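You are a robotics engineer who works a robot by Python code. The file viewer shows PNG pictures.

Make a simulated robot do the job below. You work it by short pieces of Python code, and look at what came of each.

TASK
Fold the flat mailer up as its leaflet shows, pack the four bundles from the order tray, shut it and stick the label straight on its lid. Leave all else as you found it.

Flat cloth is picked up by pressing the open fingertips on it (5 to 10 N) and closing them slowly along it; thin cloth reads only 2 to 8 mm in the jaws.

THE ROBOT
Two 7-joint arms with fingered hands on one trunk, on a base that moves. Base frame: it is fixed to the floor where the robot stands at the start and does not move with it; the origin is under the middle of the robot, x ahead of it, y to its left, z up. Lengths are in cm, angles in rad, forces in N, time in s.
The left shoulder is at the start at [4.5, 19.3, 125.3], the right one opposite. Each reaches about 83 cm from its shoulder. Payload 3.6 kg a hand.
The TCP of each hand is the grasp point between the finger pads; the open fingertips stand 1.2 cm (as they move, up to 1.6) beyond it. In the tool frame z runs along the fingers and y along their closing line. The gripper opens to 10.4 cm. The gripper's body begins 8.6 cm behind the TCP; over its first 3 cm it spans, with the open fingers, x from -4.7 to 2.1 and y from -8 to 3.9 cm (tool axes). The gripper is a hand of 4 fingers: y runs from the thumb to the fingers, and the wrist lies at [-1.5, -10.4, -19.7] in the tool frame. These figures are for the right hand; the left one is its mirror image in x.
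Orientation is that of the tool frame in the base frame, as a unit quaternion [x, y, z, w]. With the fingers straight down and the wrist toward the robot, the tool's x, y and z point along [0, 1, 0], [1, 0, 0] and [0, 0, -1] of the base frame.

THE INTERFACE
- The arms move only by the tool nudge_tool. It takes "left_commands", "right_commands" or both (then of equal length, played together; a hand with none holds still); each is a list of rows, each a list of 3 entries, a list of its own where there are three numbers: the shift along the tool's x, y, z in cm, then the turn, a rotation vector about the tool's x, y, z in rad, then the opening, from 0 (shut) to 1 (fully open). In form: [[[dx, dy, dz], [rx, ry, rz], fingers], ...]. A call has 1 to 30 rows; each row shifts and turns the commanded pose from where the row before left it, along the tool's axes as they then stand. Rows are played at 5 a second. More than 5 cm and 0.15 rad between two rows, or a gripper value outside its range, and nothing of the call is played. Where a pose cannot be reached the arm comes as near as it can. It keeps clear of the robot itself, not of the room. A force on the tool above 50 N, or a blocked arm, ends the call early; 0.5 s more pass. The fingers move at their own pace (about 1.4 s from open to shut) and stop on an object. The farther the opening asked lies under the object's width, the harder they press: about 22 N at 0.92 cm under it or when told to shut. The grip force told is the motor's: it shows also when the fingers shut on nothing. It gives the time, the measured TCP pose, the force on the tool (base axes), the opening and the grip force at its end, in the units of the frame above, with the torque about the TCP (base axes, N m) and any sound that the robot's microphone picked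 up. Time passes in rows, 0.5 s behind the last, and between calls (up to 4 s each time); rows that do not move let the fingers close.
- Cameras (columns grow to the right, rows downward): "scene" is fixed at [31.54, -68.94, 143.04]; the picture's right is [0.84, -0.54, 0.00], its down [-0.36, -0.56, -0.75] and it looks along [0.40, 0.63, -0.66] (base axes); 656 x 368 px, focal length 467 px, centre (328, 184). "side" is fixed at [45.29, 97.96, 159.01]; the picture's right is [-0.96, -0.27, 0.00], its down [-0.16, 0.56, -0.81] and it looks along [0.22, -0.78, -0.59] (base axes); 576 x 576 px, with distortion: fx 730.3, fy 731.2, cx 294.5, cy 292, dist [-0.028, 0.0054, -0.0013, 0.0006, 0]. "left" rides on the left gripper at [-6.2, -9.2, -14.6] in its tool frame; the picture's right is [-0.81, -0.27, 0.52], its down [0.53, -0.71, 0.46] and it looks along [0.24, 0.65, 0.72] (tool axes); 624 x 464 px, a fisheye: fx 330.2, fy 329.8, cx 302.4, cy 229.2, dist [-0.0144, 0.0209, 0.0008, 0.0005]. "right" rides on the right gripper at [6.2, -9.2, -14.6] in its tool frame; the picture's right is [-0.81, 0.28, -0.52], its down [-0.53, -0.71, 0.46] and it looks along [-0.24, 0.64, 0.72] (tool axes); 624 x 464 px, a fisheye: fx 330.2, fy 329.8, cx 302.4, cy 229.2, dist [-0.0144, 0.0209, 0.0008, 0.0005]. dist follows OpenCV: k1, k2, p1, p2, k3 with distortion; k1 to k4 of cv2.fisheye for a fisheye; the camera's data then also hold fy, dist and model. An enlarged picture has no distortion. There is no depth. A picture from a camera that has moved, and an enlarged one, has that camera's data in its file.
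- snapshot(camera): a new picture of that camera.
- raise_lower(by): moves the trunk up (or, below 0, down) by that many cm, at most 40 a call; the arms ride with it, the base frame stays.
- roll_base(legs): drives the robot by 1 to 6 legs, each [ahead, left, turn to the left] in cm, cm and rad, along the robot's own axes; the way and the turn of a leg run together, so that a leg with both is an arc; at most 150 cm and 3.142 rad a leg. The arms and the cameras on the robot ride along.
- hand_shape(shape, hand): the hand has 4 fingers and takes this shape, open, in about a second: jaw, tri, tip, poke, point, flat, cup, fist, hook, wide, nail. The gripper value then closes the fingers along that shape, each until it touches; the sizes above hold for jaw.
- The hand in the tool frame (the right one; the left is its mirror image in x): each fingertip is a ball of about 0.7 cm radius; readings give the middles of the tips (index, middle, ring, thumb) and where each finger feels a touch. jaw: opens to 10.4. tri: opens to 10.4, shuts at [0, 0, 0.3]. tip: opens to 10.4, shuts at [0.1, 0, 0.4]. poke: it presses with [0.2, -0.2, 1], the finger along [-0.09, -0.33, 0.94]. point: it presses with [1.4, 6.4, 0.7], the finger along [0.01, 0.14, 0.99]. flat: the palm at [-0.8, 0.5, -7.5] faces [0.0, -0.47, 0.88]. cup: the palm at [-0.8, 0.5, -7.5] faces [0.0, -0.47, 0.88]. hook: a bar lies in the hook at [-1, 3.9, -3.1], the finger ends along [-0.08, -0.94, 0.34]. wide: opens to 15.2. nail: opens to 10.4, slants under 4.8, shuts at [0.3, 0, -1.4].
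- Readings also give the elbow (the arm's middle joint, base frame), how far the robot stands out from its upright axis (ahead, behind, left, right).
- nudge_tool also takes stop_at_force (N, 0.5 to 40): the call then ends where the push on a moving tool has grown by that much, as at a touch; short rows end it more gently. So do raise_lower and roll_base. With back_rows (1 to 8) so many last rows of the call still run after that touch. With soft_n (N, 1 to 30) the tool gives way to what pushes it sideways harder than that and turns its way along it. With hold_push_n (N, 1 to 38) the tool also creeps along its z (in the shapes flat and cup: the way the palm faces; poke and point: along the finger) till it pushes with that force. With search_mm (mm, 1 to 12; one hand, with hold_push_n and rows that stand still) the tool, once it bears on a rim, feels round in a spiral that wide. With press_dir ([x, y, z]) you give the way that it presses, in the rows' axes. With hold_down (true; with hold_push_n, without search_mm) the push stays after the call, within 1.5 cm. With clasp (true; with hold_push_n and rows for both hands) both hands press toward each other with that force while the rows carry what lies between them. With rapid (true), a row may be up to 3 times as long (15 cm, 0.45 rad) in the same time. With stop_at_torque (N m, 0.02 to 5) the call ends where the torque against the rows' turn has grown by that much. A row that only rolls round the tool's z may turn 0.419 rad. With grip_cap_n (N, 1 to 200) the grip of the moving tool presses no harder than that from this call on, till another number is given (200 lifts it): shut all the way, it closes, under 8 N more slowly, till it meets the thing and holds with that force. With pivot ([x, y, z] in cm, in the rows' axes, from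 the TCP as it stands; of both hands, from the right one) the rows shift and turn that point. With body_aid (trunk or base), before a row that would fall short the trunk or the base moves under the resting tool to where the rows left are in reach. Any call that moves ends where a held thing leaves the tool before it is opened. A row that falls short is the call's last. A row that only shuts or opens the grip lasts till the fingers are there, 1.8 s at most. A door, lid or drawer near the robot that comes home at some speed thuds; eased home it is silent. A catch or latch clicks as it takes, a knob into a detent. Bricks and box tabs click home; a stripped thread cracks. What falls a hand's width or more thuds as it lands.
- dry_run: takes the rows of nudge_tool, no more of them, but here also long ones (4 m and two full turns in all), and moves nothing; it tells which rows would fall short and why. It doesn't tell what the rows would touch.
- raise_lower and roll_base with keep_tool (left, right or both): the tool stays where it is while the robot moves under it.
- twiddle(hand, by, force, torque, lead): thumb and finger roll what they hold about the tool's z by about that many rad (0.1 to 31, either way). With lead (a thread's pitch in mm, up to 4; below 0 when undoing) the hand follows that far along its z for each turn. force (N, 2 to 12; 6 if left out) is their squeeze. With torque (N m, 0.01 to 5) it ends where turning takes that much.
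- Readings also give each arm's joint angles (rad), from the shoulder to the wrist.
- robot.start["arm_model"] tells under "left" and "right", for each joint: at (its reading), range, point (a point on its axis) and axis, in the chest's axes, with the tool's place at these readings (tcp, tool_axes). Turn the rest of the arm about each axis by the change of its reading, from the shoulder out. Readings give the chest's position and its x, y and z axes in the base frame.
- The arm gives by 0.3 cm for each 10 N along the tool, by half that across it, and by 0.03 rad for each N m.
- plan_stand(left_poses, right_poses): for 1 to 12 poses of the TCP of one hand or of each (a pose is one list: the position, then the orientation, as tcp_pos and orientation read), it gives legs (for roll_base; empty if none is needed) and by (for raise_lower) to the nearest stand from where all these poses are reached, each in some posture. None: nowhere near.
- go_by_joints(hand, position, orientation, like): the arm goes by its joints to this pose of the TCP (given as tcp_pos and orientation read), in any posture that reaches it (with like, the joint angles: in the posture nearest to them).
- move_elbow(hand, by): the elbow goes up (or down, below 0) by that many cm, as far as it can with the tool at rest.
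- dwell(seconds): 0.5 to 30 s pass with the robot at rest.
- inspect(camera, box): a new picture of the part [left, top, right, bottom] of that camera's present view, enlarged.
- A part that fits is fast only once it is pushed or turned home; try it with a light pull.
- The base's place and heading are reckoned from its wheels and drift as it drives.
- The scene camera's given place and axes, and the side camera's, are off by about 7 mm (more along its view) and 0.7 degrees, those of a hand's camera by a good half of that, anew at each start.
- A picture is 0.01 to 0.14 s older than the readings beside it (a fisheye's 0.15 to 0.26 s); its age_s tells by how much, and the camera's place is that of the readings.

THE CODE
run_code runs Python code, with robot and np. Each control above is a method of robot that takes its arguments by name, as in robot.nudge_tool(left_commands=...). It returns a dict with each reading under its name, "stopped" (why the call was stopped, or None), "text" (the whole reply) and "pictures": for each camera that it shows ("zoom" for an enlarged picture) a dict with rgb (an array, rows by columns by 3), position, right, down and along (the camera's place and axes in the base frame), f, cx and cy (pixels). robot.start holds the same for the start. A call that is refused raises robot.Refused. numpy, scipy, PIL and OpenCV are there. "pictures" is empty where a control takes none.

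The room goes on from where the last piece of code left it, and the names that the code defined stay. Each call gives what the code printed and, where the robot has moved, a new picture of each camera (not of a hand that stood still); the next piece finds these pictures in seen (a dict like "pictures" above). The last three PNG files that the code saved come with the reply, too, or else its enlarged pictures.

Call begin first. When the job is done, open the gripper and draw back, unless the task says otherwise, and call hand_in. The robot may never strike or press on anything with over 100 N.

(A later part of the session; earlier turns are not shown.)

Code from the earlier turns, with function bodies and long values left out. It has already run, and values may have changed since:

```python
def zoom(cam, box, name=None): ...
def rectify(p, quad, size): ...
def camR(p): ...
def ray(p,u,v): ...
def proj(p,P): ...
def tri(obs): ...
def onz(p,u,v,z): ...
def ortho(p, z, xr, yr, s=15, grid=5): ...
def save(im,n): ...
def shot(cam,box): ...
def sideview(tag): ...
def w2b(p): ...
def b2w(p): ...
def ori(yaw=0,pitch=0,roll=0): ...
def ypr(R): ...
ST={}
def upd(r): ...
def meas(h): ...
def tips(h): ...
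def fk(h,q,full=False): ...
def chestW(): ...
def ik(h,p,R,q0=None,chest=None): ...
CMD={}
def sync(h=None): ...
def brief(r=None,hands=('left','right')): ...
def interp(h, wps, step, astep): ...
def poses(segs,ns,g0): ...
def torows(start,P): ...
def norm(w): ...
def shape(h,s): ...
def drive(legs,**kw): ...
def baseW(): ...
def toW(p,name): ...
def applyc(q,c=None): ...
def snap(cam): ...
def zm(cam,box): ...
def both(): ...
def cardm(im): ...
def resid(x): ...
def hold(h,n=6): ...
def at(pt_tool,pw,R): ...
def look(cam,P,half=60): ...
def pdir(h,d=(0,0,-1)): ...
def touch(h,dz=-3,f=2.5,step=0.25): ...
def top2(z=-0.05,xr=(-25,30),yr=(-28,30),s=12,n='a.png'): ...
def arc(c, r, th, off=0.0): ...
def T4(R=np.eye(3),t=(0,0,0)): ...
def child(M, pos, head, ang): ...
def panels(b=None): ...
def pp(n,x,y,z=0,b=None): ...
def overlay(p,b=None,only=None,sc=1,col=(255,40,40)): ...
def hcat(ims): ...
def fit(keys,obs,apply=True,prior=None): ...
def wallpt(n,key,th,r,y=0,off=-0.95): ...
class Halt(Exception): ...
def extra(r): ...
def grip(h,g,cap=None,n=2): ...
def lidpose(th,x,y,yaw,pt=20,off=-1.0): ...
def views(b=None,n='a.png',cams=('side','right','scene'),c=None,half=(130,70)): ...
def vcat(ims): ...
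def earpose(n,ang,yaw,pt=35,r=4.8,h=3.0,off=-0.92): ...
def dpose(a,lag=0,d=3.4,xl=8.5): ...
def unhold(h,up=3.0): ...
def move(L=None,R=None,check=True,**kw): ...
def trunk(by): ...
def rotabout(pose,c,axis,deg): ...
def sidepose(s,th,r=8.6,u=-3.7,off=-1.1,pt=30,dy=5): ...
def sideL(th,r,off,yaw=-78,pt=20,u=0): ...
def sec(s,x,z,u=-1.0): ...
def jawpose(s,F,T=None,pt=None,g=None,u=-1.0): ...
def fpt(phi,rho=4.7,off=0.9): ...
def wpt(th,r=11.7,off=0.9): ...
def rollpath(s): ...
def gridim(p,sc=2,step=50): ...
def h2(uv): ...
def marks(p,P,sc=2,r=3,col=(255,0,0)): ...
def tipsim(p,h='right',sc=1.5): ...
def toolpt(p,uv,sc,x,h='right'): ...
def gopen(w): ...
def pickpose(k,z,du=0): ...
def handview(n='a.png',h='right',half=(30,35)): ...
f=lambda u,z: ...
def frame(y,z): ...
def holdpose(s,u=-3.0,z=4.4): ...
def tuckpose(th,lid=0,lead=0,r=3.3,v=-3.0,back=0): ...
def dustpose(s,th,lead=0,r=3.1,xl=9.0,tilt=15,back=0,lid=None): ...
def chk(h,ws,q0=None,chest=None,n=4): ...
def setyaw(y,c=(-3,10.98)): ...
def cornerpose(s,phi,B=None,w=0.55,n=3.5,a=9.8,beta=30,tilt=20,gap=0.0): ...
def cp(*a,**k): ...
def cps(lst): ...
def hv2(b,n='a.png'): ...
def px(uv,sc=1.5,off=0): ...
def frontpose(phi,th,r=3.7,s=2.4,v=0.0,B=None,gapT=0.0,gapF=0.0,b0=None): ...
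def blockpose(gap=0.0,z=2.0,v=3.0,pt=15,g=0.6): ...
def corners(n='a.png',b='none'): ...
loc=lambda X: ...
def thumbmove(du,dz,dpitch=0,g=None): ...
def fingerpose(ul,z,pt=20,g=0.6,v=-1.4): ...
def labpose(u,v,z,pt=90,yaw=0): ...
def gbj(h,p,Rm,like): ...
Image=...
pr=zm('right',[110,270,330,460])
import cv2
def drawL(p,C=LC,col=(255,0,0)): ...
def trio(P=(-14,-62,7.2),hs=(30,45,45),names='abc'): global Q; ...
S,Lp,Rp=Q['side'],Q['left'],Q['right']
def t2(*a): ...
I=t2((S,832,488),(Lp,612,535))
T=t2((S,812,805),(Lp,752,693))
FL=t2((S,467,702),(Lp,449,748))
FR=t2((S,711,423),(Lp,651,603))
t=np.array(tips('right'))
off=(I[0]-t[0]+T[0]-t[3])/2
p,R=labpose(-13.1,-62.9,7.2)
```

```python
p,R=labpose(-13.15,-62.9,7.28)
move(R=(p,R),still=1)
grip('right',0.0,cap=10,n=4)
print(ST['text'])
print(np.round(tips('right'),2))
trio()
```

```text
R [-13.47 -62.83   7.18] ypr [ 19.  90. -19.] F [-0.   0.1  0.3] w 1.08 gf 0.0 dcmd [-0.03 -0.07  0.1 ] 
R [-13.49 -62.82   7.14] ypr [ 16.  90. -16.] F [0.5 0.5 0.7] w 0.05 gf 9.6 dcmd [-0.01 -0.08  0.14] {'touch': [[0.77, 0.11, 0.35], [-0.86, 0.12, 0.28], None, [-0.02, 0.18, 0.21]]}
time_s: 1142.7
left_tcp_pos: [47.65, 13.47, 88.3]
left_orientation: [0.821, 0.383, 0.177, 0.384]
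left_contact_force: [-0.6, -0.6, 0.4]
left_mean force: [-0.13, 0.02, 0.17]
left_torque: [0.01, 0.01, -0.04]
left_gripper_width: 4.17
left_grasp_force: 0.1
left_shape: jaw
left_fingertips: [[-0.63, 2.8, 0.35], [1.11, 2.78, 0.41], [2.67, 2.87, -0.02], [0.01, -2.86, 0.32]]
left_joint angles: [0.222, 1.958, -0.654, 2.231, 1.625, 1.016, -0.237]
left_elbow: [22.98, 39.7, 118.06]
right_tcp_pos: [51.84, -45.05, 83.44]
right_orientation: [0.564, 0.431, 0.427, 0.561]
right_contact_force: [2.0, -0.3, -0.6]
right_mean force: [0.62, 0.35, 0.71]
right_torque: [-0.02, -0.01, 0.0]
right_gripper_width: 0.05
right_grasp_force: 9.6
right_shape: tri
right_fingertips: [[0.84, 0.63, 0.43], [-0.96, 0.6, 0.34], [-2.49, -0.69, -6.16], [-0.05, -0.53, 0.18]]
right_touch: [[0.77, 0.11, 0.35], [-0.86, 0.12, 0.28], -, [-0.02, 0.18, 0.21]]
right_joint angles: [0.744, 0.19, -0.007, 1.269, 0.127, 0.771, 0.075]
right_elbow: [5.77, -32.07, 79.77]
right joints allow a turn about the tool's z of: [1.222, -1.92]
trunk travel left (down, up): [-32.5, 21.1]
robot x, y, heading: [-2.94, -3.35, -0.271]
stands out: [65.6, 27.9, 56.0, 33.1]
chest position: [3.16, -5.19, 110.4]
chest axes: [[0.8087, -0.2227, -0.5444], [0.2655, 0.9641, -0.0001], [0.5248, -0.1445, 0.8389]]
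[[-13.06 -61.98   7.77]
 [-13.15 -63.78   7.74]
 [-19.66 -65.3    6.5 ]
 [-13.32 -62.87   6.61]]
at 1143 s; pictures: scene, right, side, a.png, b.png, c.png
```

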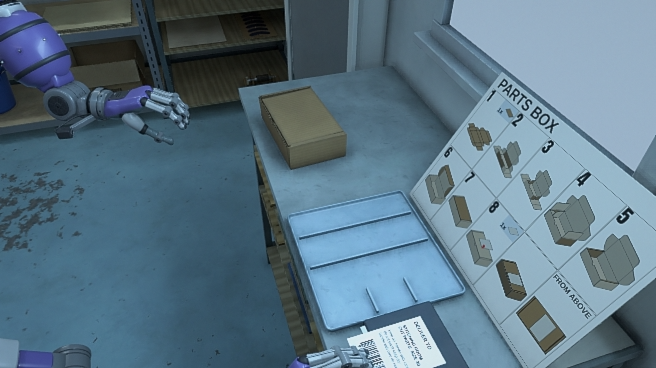

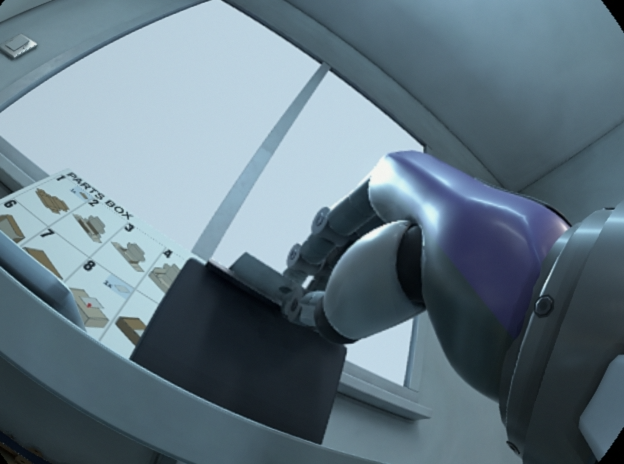

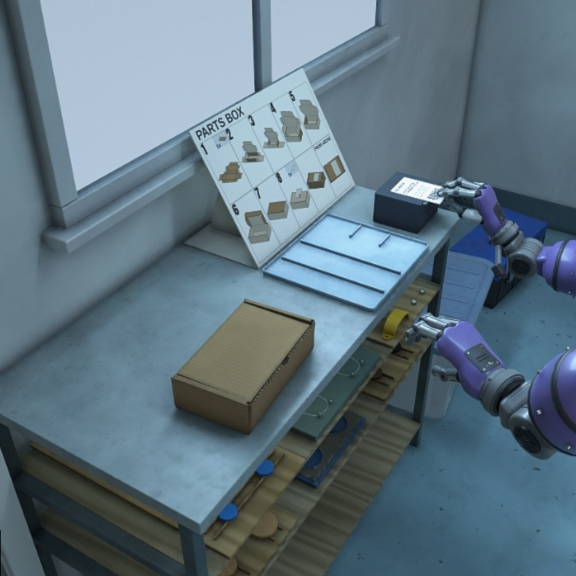

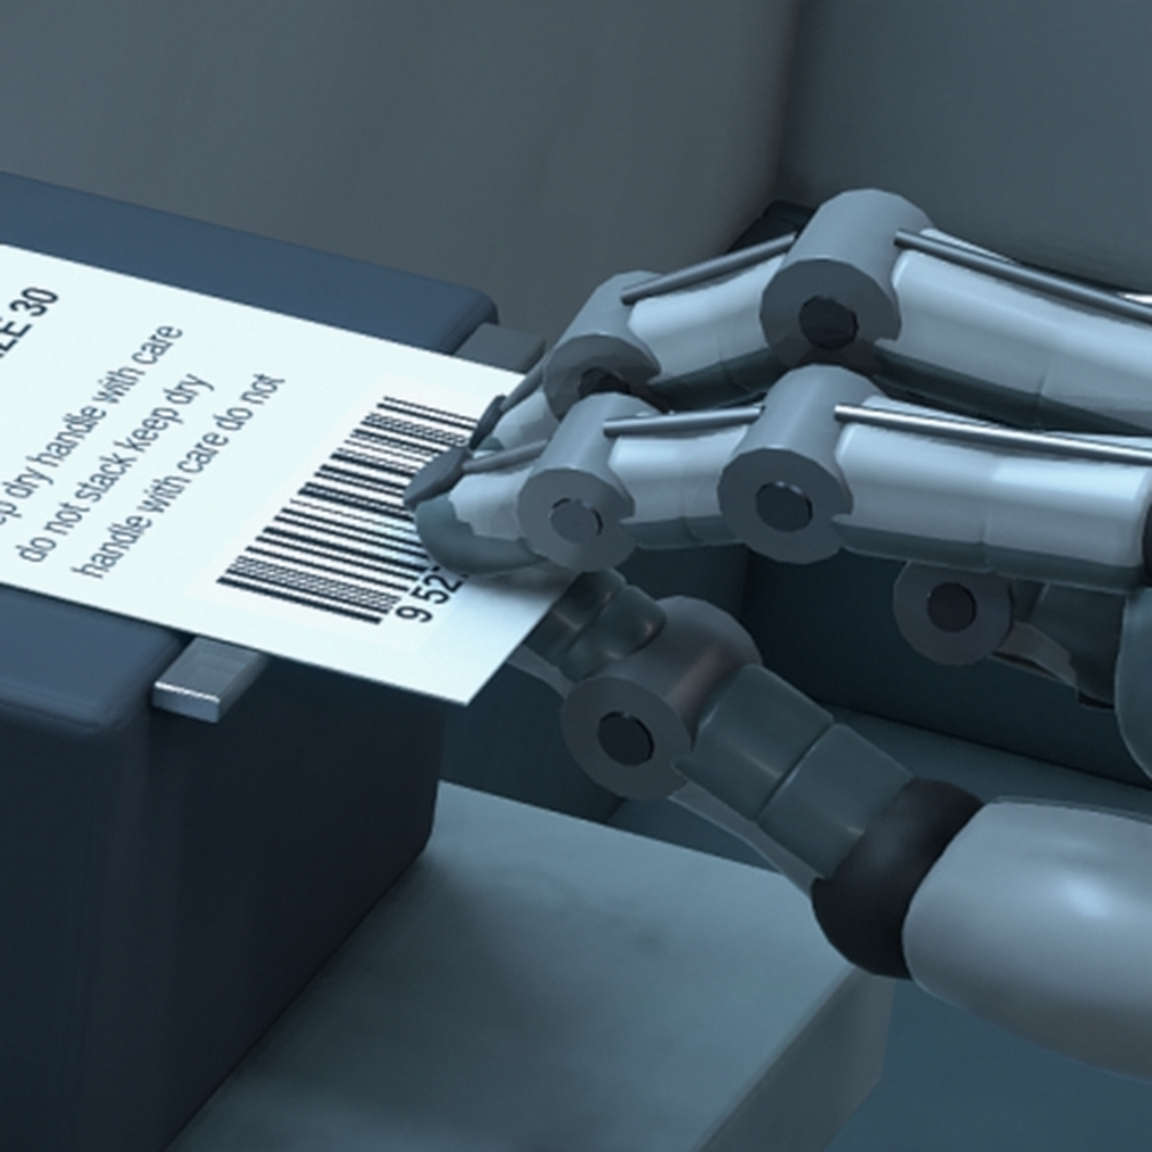

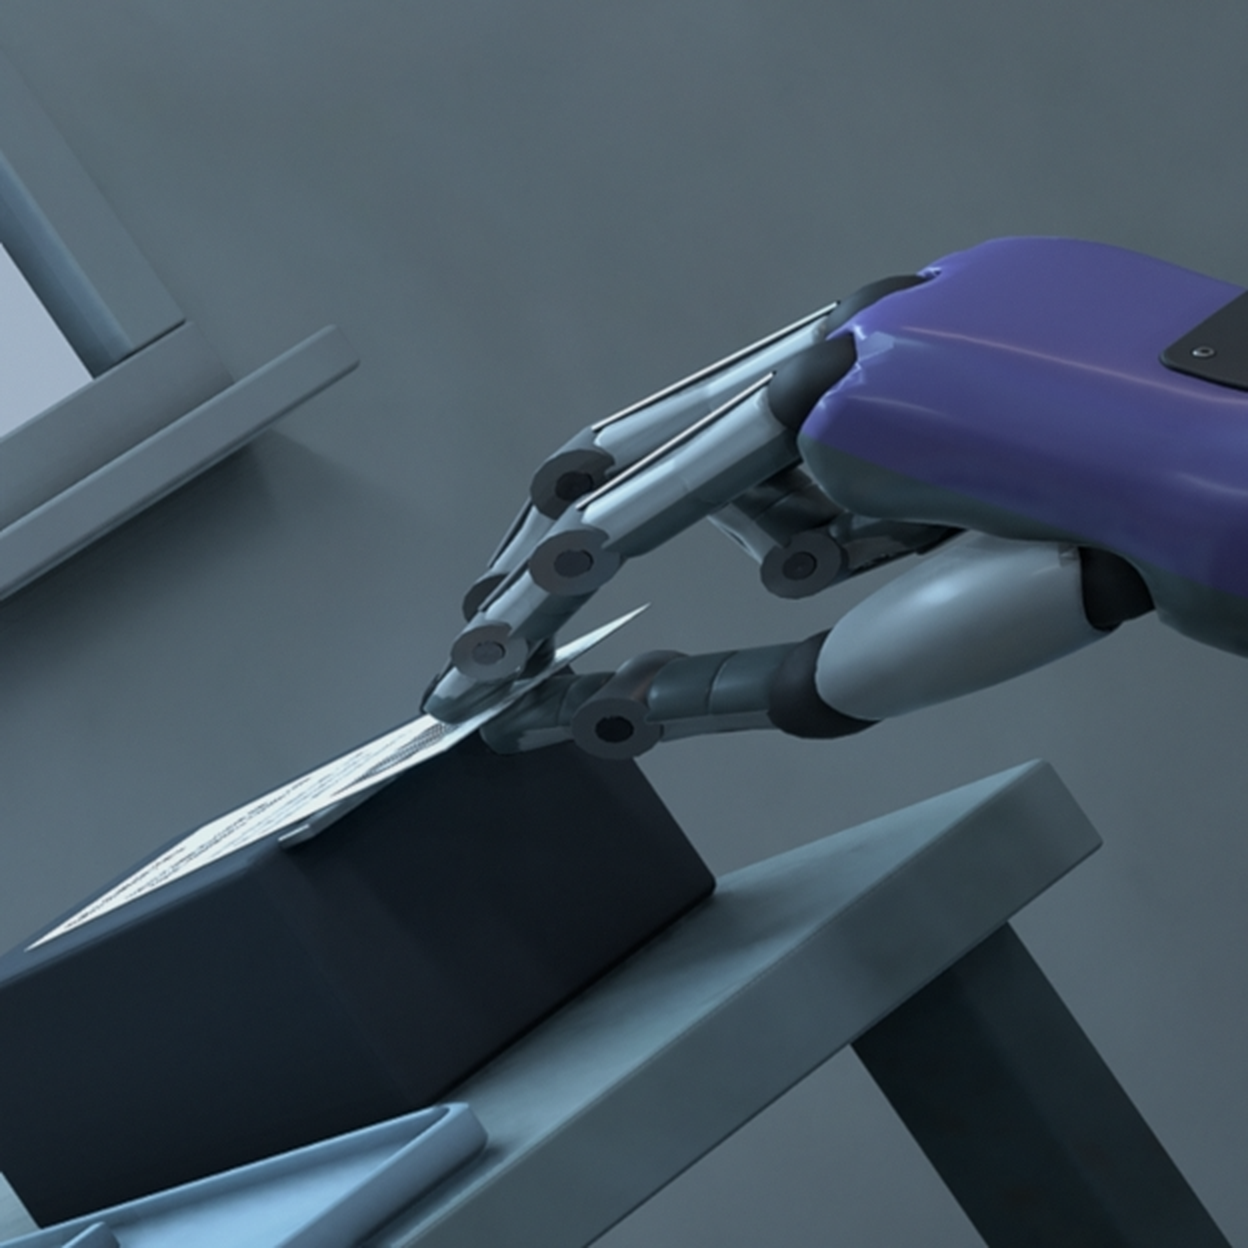

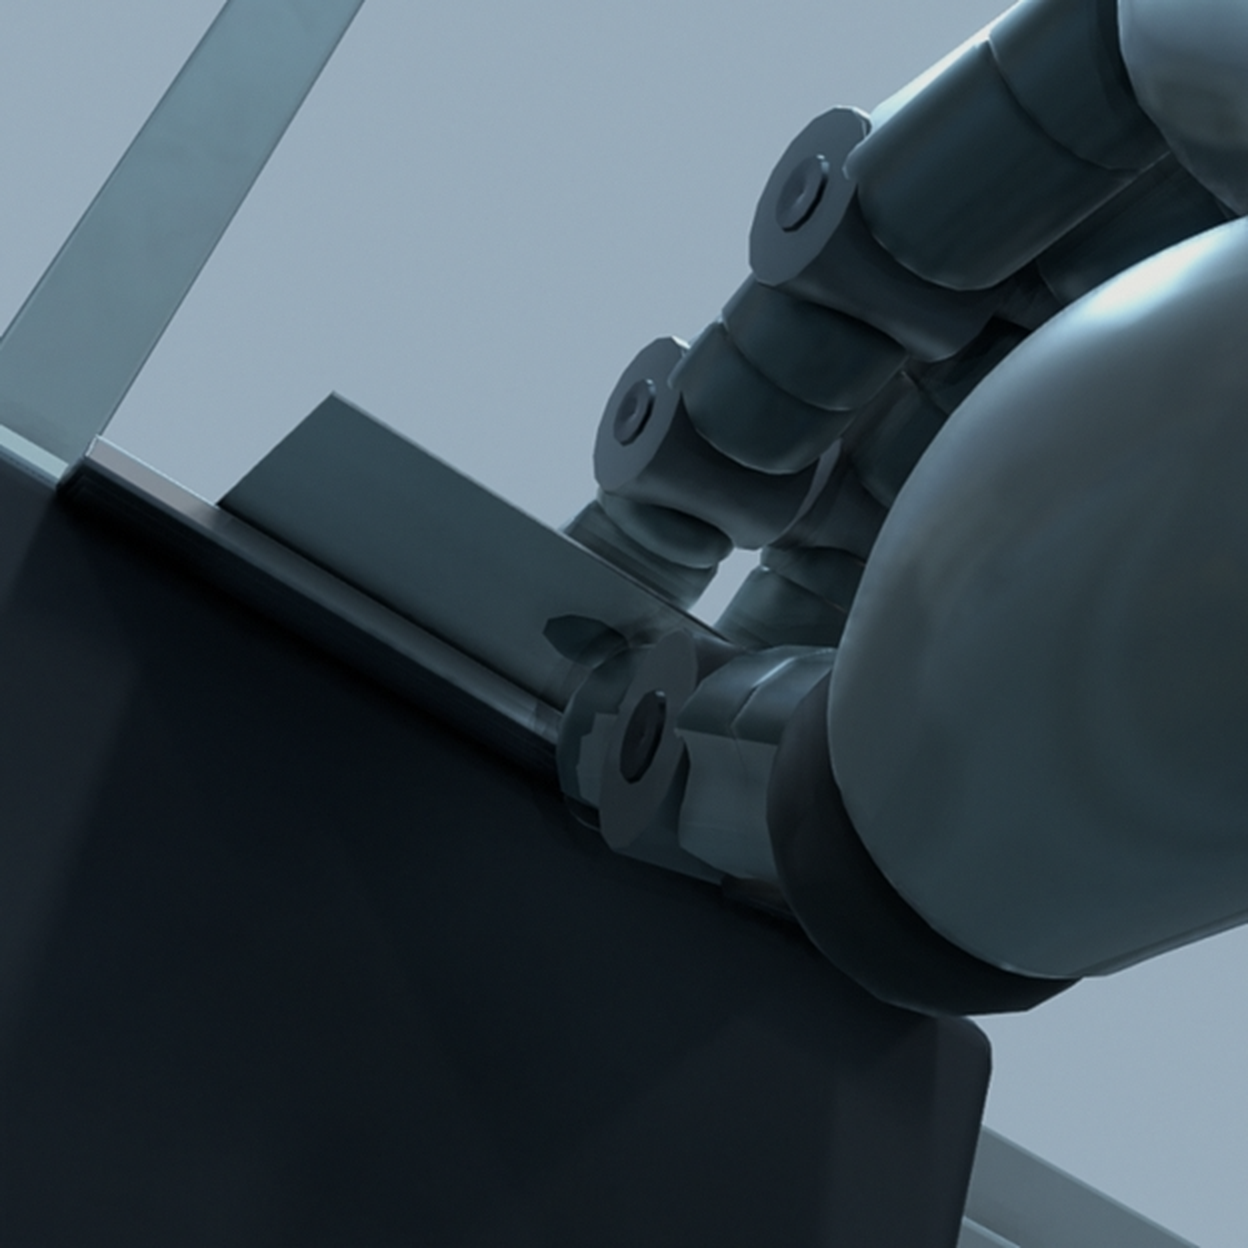

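```python
p0,R0=CMD['right'][:2]
print(p0)
for k in range(1,4):
    move(R=(p0+np.array([-0.5*k,0,0.04*k]),R0),step=0.25,stop_at_force=7)
    print(ST['right_fingertips'])
trio()
```

```text
[-13.5  -62.9    7.28]
R [-13.73 -62.92   7.19] ypr [ 16.  90. -16.] F [ 7.4  0.3 -0.1] w 0.01 gf 9.4 dcmd [-0.27  0.02  0.13] {'touch': [[0.72, 0.06, 0.39], [-0.93, 0.12, 0.31], None, [0.0, 0.06, 0.22]]}
[[0.84, 0.63, 0.43], [-0.96, 0.6, 0.34], [-2.48, -0.49, -6.48], [-0.05, -0.53, 0.18]]
R [-14.43 -62.9    7.26] ypr [ 8. 90. -8.] F [0.4 0.1 0.7] w 0.01 gf 9.8 dcmd [-0.07  0.    0.1 ] {'touch': [[0.82, 0.13, 0.49], [-0.89, 0.02, 0.33], None, [-0.01, -0.01, 0.23]]}
[[0.84, 0.63, 0.43], [-0.96, 0.6, 0.34], [-2.48, -0.49, -6.48], [-0.05, -0.53, 0.18]]
R [-15.03 -62.85   7.17] ypr [ 16.  90. -16.] F [-0.4 -0.1  0.1] w 0.01 gf 10.4 dcmd [ 0.03 -0.05  0.23] {'touch': [[0.86, 0.09, 0.4], [-0.9, 0.11, 0.36], None, [0.03, 0.02, 0.2]]}
[[0.84, 0.63, 0.43], [-0.96, 0.6, 0.34], [-2.48, -0.49, -6.48], [-0.05, -0.53, 0.18]]
at 1146 s; pictures: scene, right, side, a.png, b.png, c.png
```

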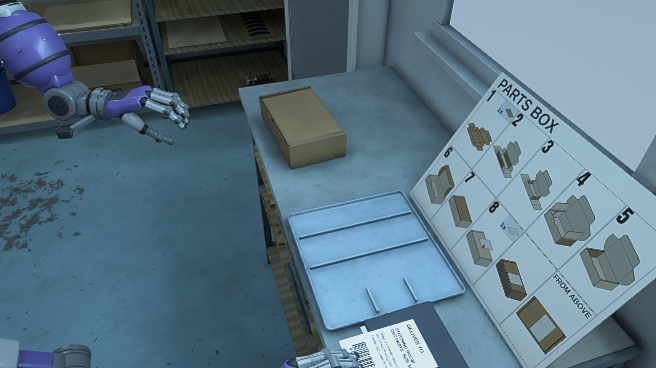

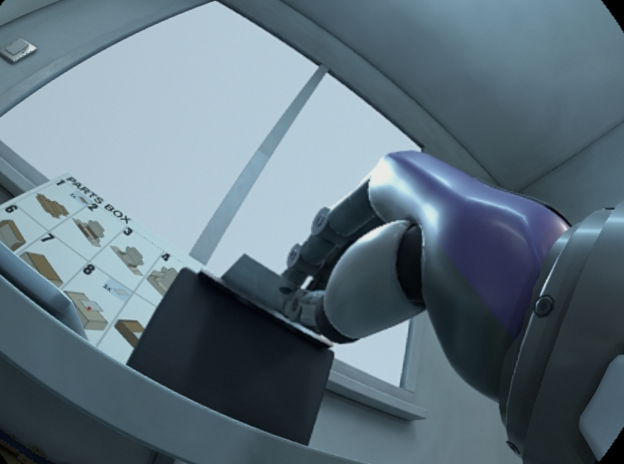

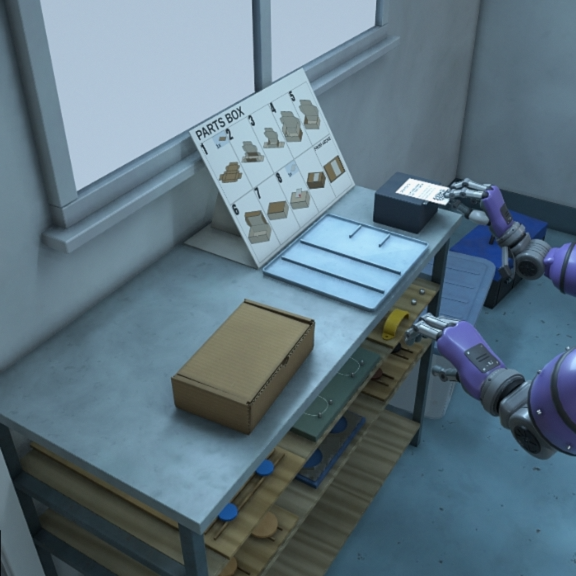

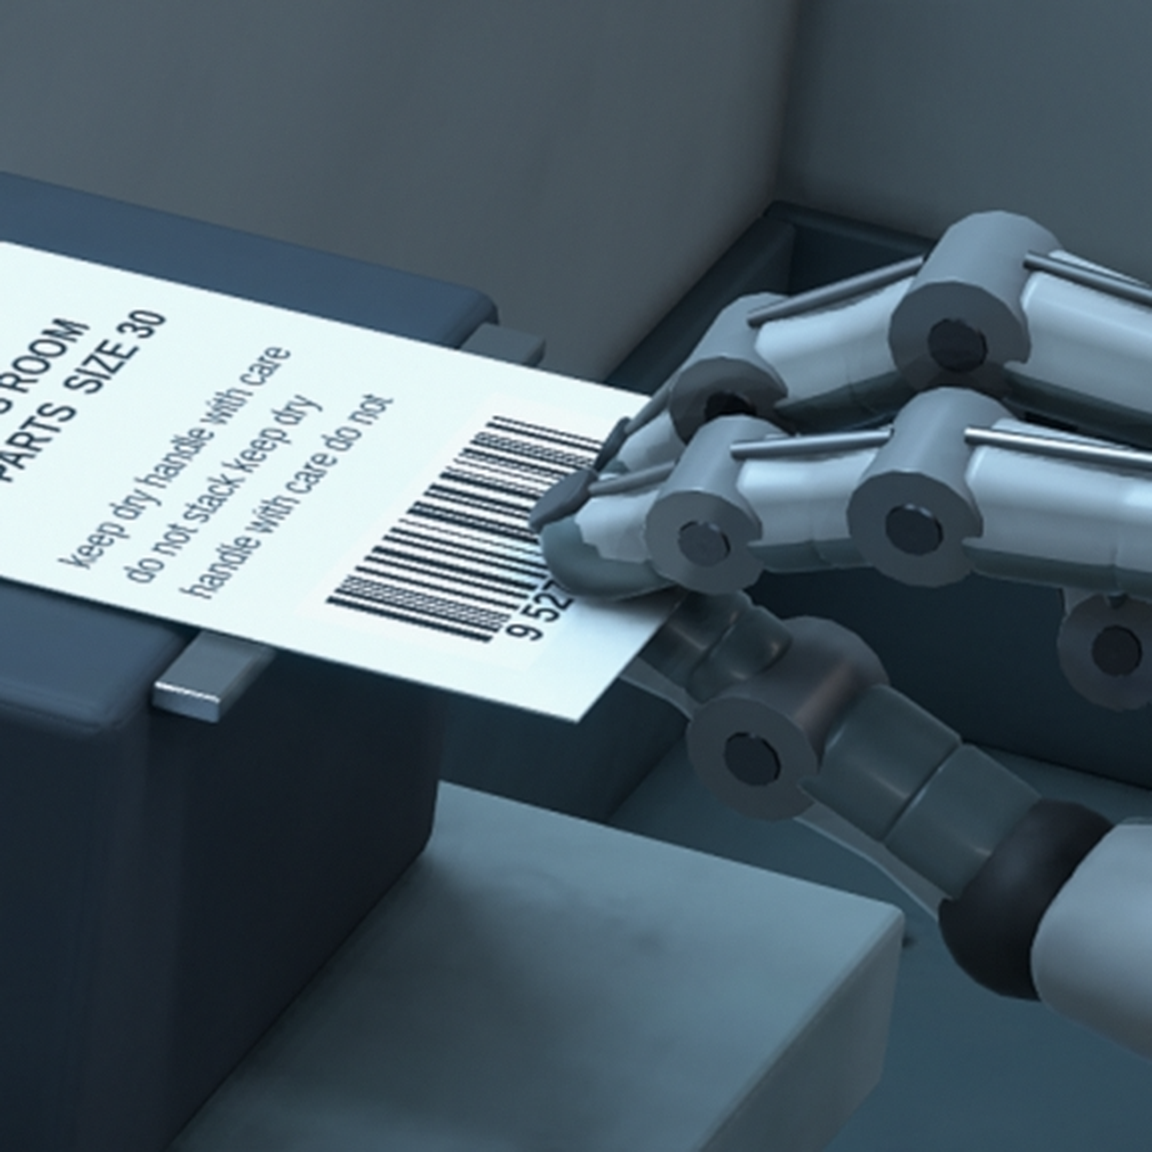

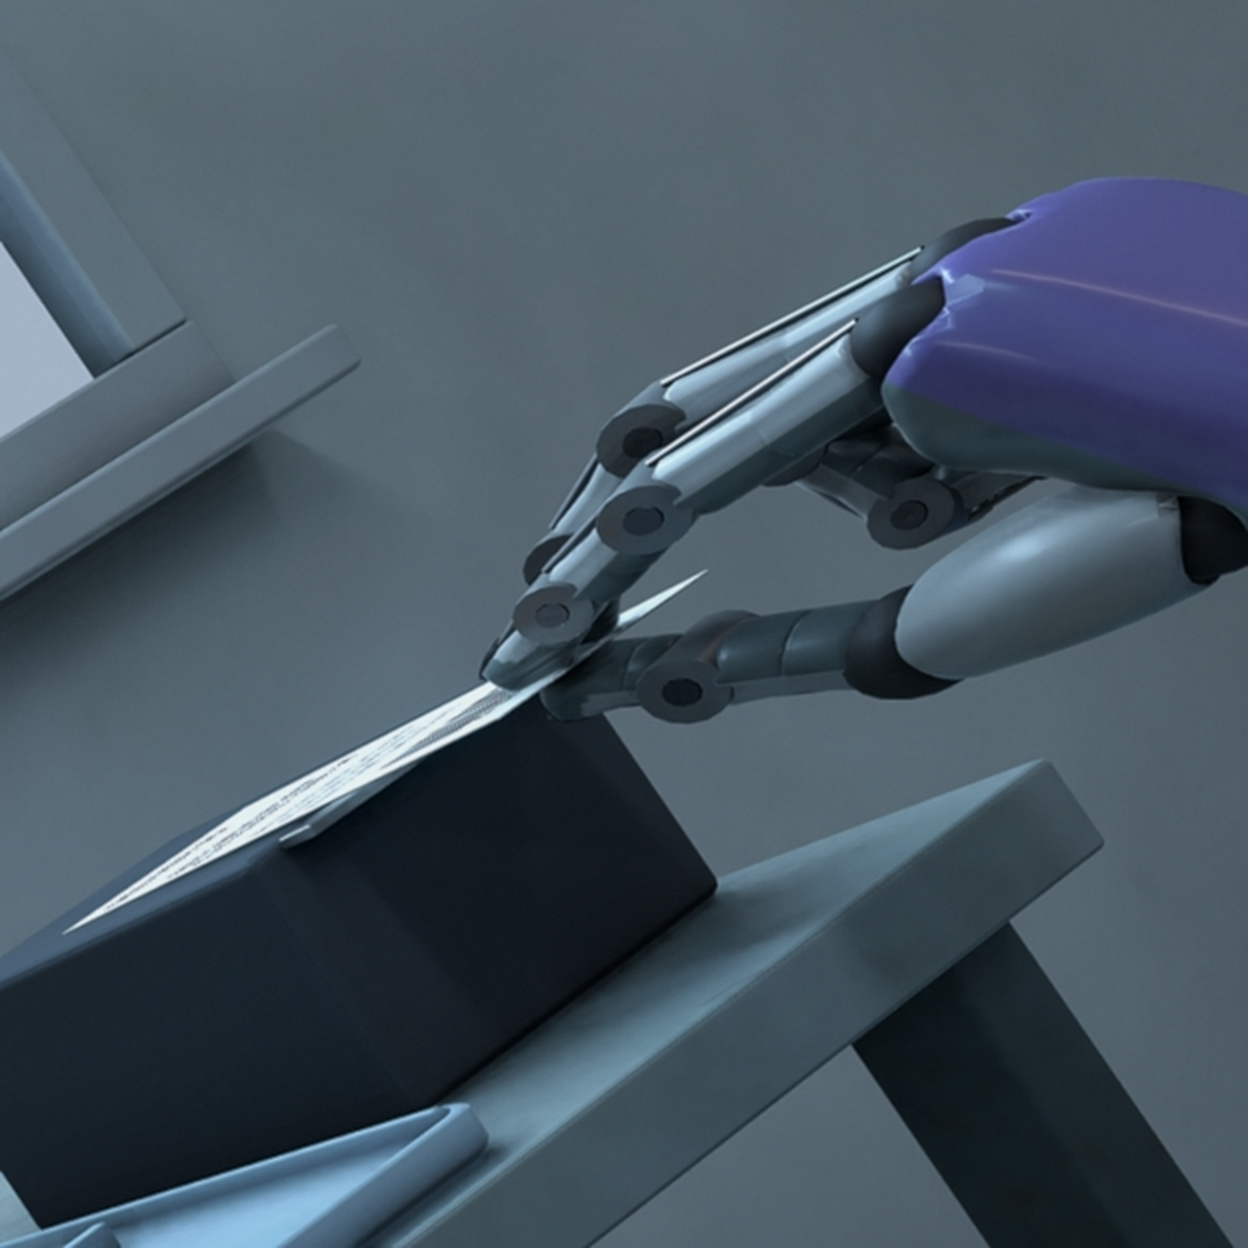

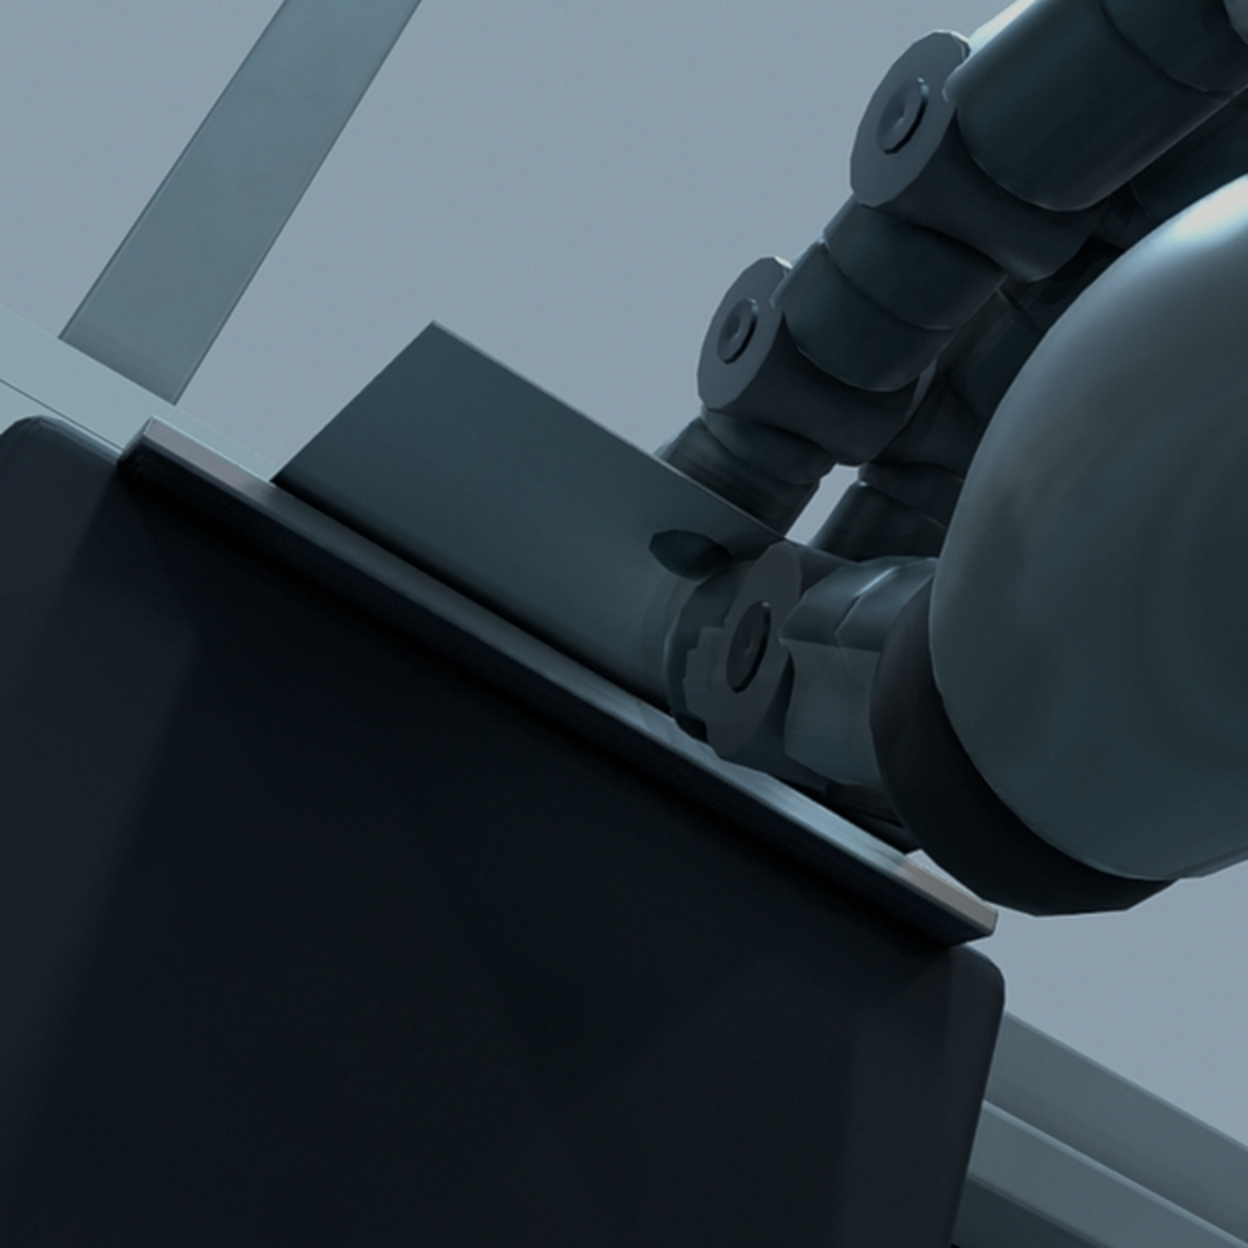

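```python
p0,R0=CMD['right'][:2]
move(R=(p0+np.array([-0.5,0,4.0]),R0),step=0.5,still=2)
print(ST['right_fingertips'])
trio((-11,-62,10),(45,55,50))
```

```text
R [-15.53 -62.89  11.31] ypr [ 19.  90. -19.] F [-0.1  0.1  0.2] w 0.01 gf 9.5 dcmd [ 0.03 -0.01  0.09] {'touch': [[0.83, 0.14, 0.26], [-0.93, 0.05, 0.33], None, [0.03, 0.04, 0.18]]}
[[0.84, 0.63, 0.43], [-0.96, 0.6, 0.34], [-2.48, -0.49, -6.48], [-0.05, -0.53, 0.18]]
at 1148 s; pictures: scene, right, side, a.png, b.png, c.png
```

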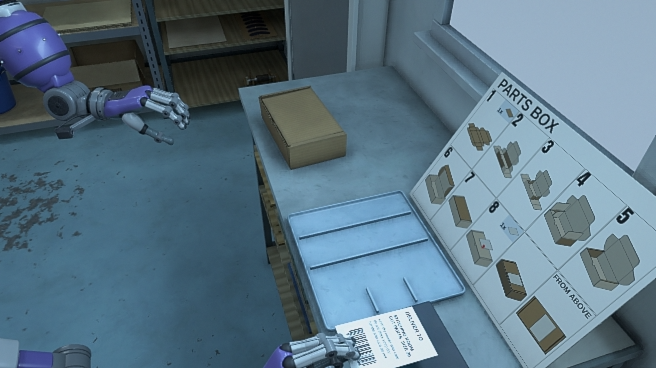

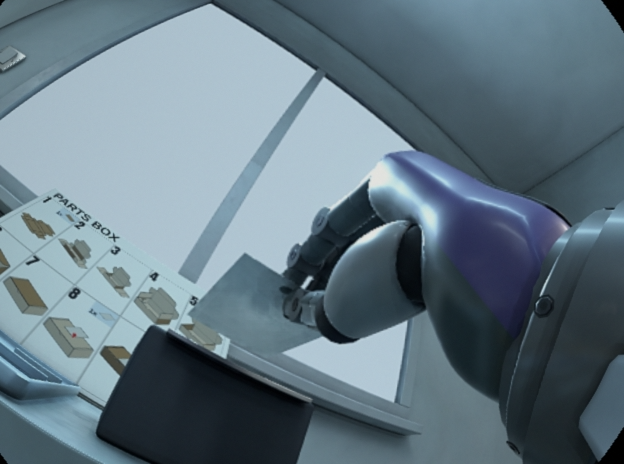

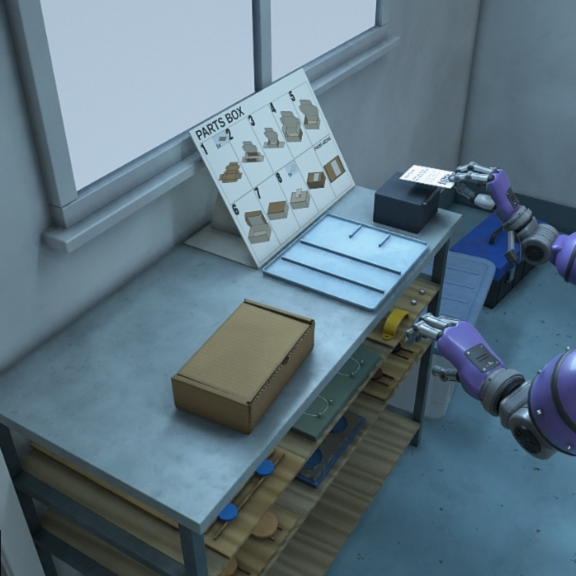

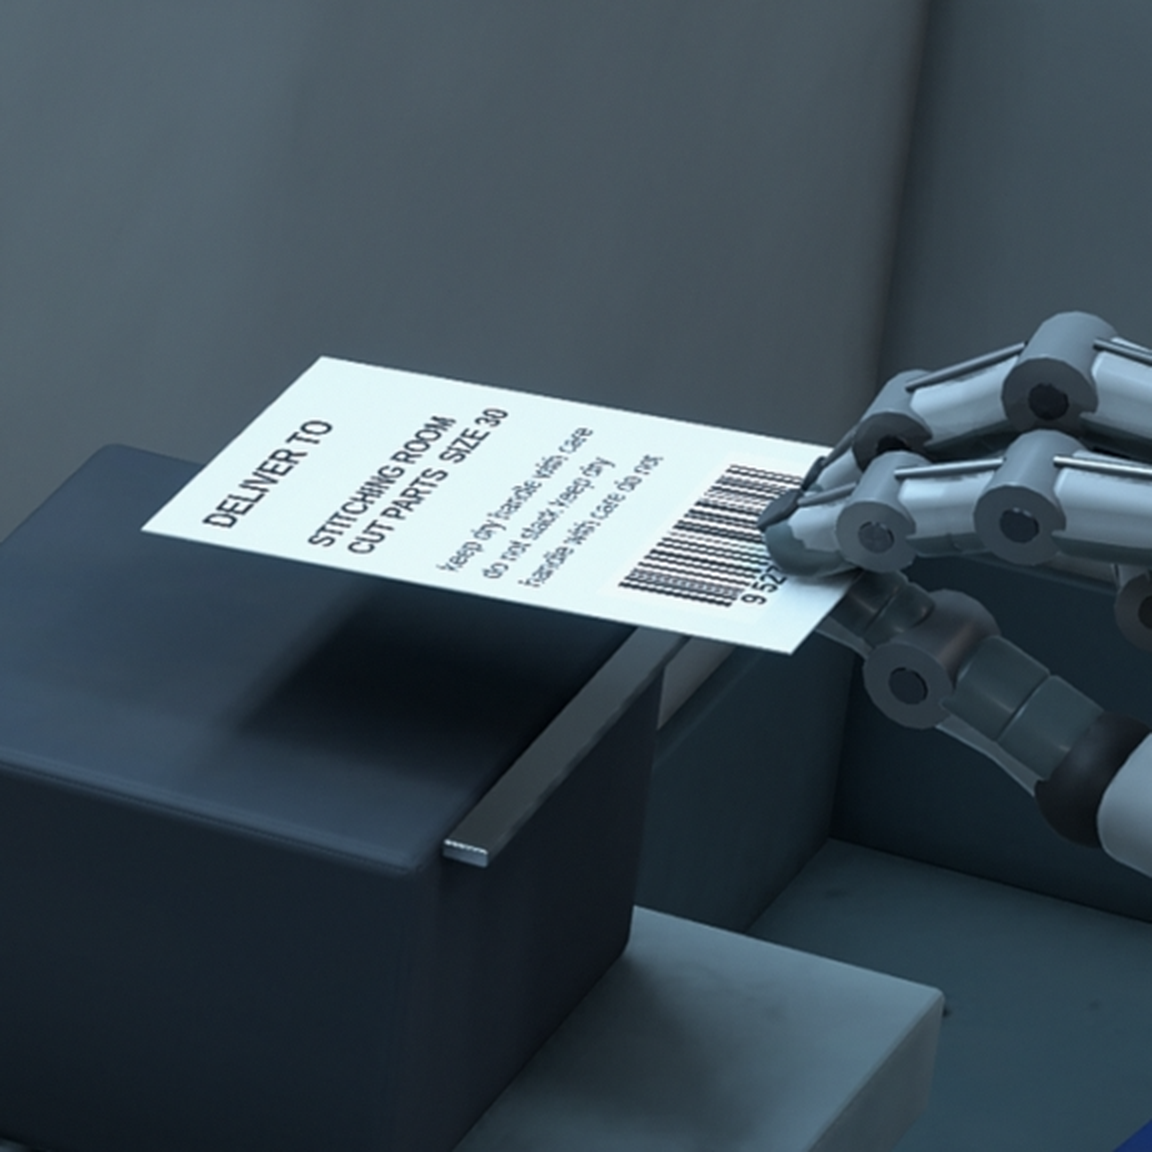

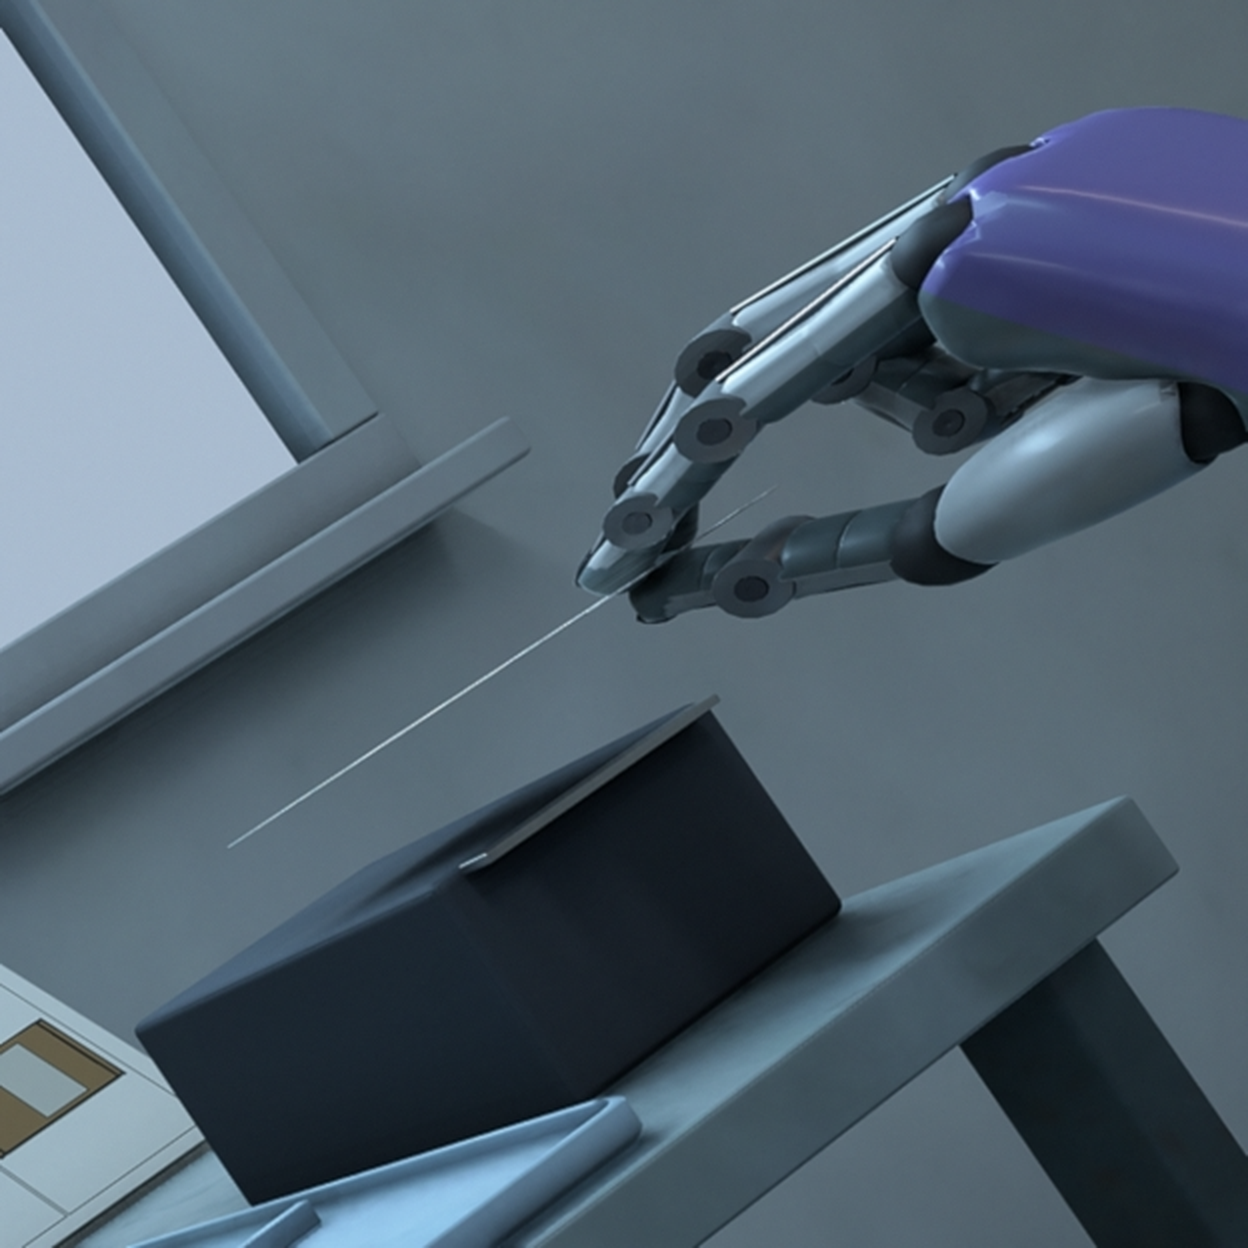

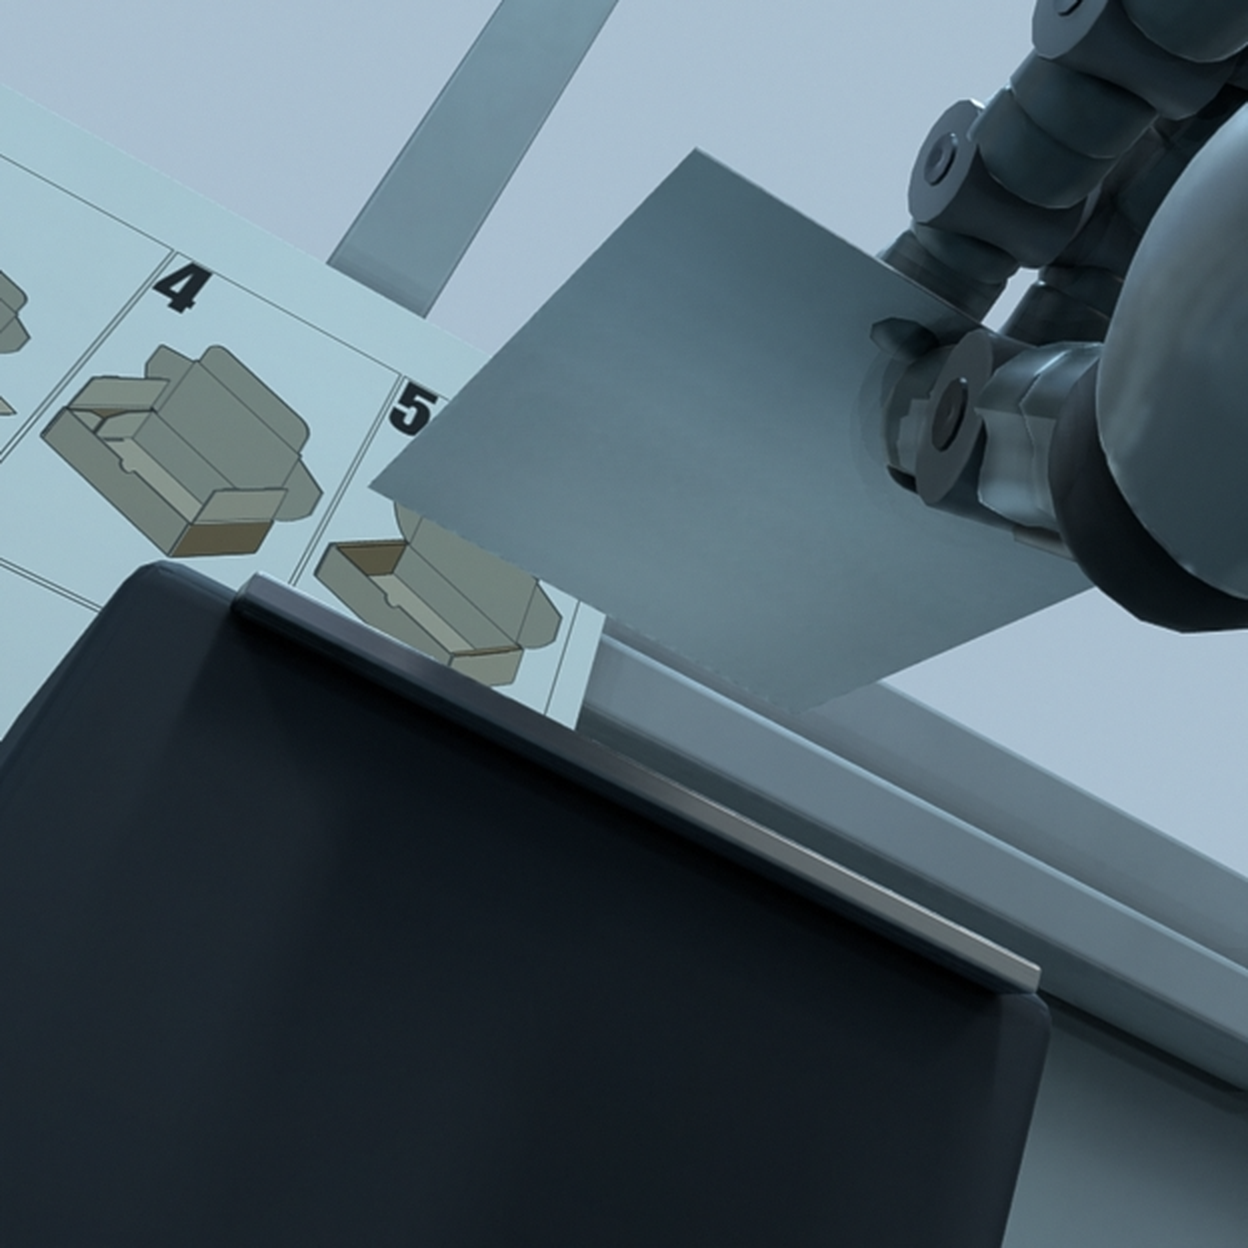

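```python
Rp0=Q['right']
def leafrect(p,v0,v1,s0,s1,sc=40):
    vs=np.arange(v0,v1,-1/sc); ss=np.arange(s1,s0,-1/sc)
    V,Sg=np.meshgrid(vs,ss)
    P=np.stack([11.55+Sg*np.sin(np.radians(30)),V,0.9+Sg*np.cos(np.radians(30))],-1).reshape(-1,3)
    uv=np.array(proj(p,P)).reshape(V.shape+(2,)).astype(np.float32)
    return cv2.remap(p['rgb'],uv[...,0],uv[...,1],cv2.INTER_CUBIC)
a=zm('scene',[440,205,610,368]); b=zm('side',[280,140,360,220])
Image.fromarray(leafrect(a,-44,-76,-1,14)).save('a.png')
Image.fromarray(leafrect(b,-44,-76,-1,14)).save('b.png')
Rp1=look('right',np.array([-11,-62,10.]),100)
Image.fromarray((Rp0['rgb']//2+Rp1['rgb']//2)).save('c.png')
```

```text
at 1148 s; pictures: a.png, b.png, c.png
```

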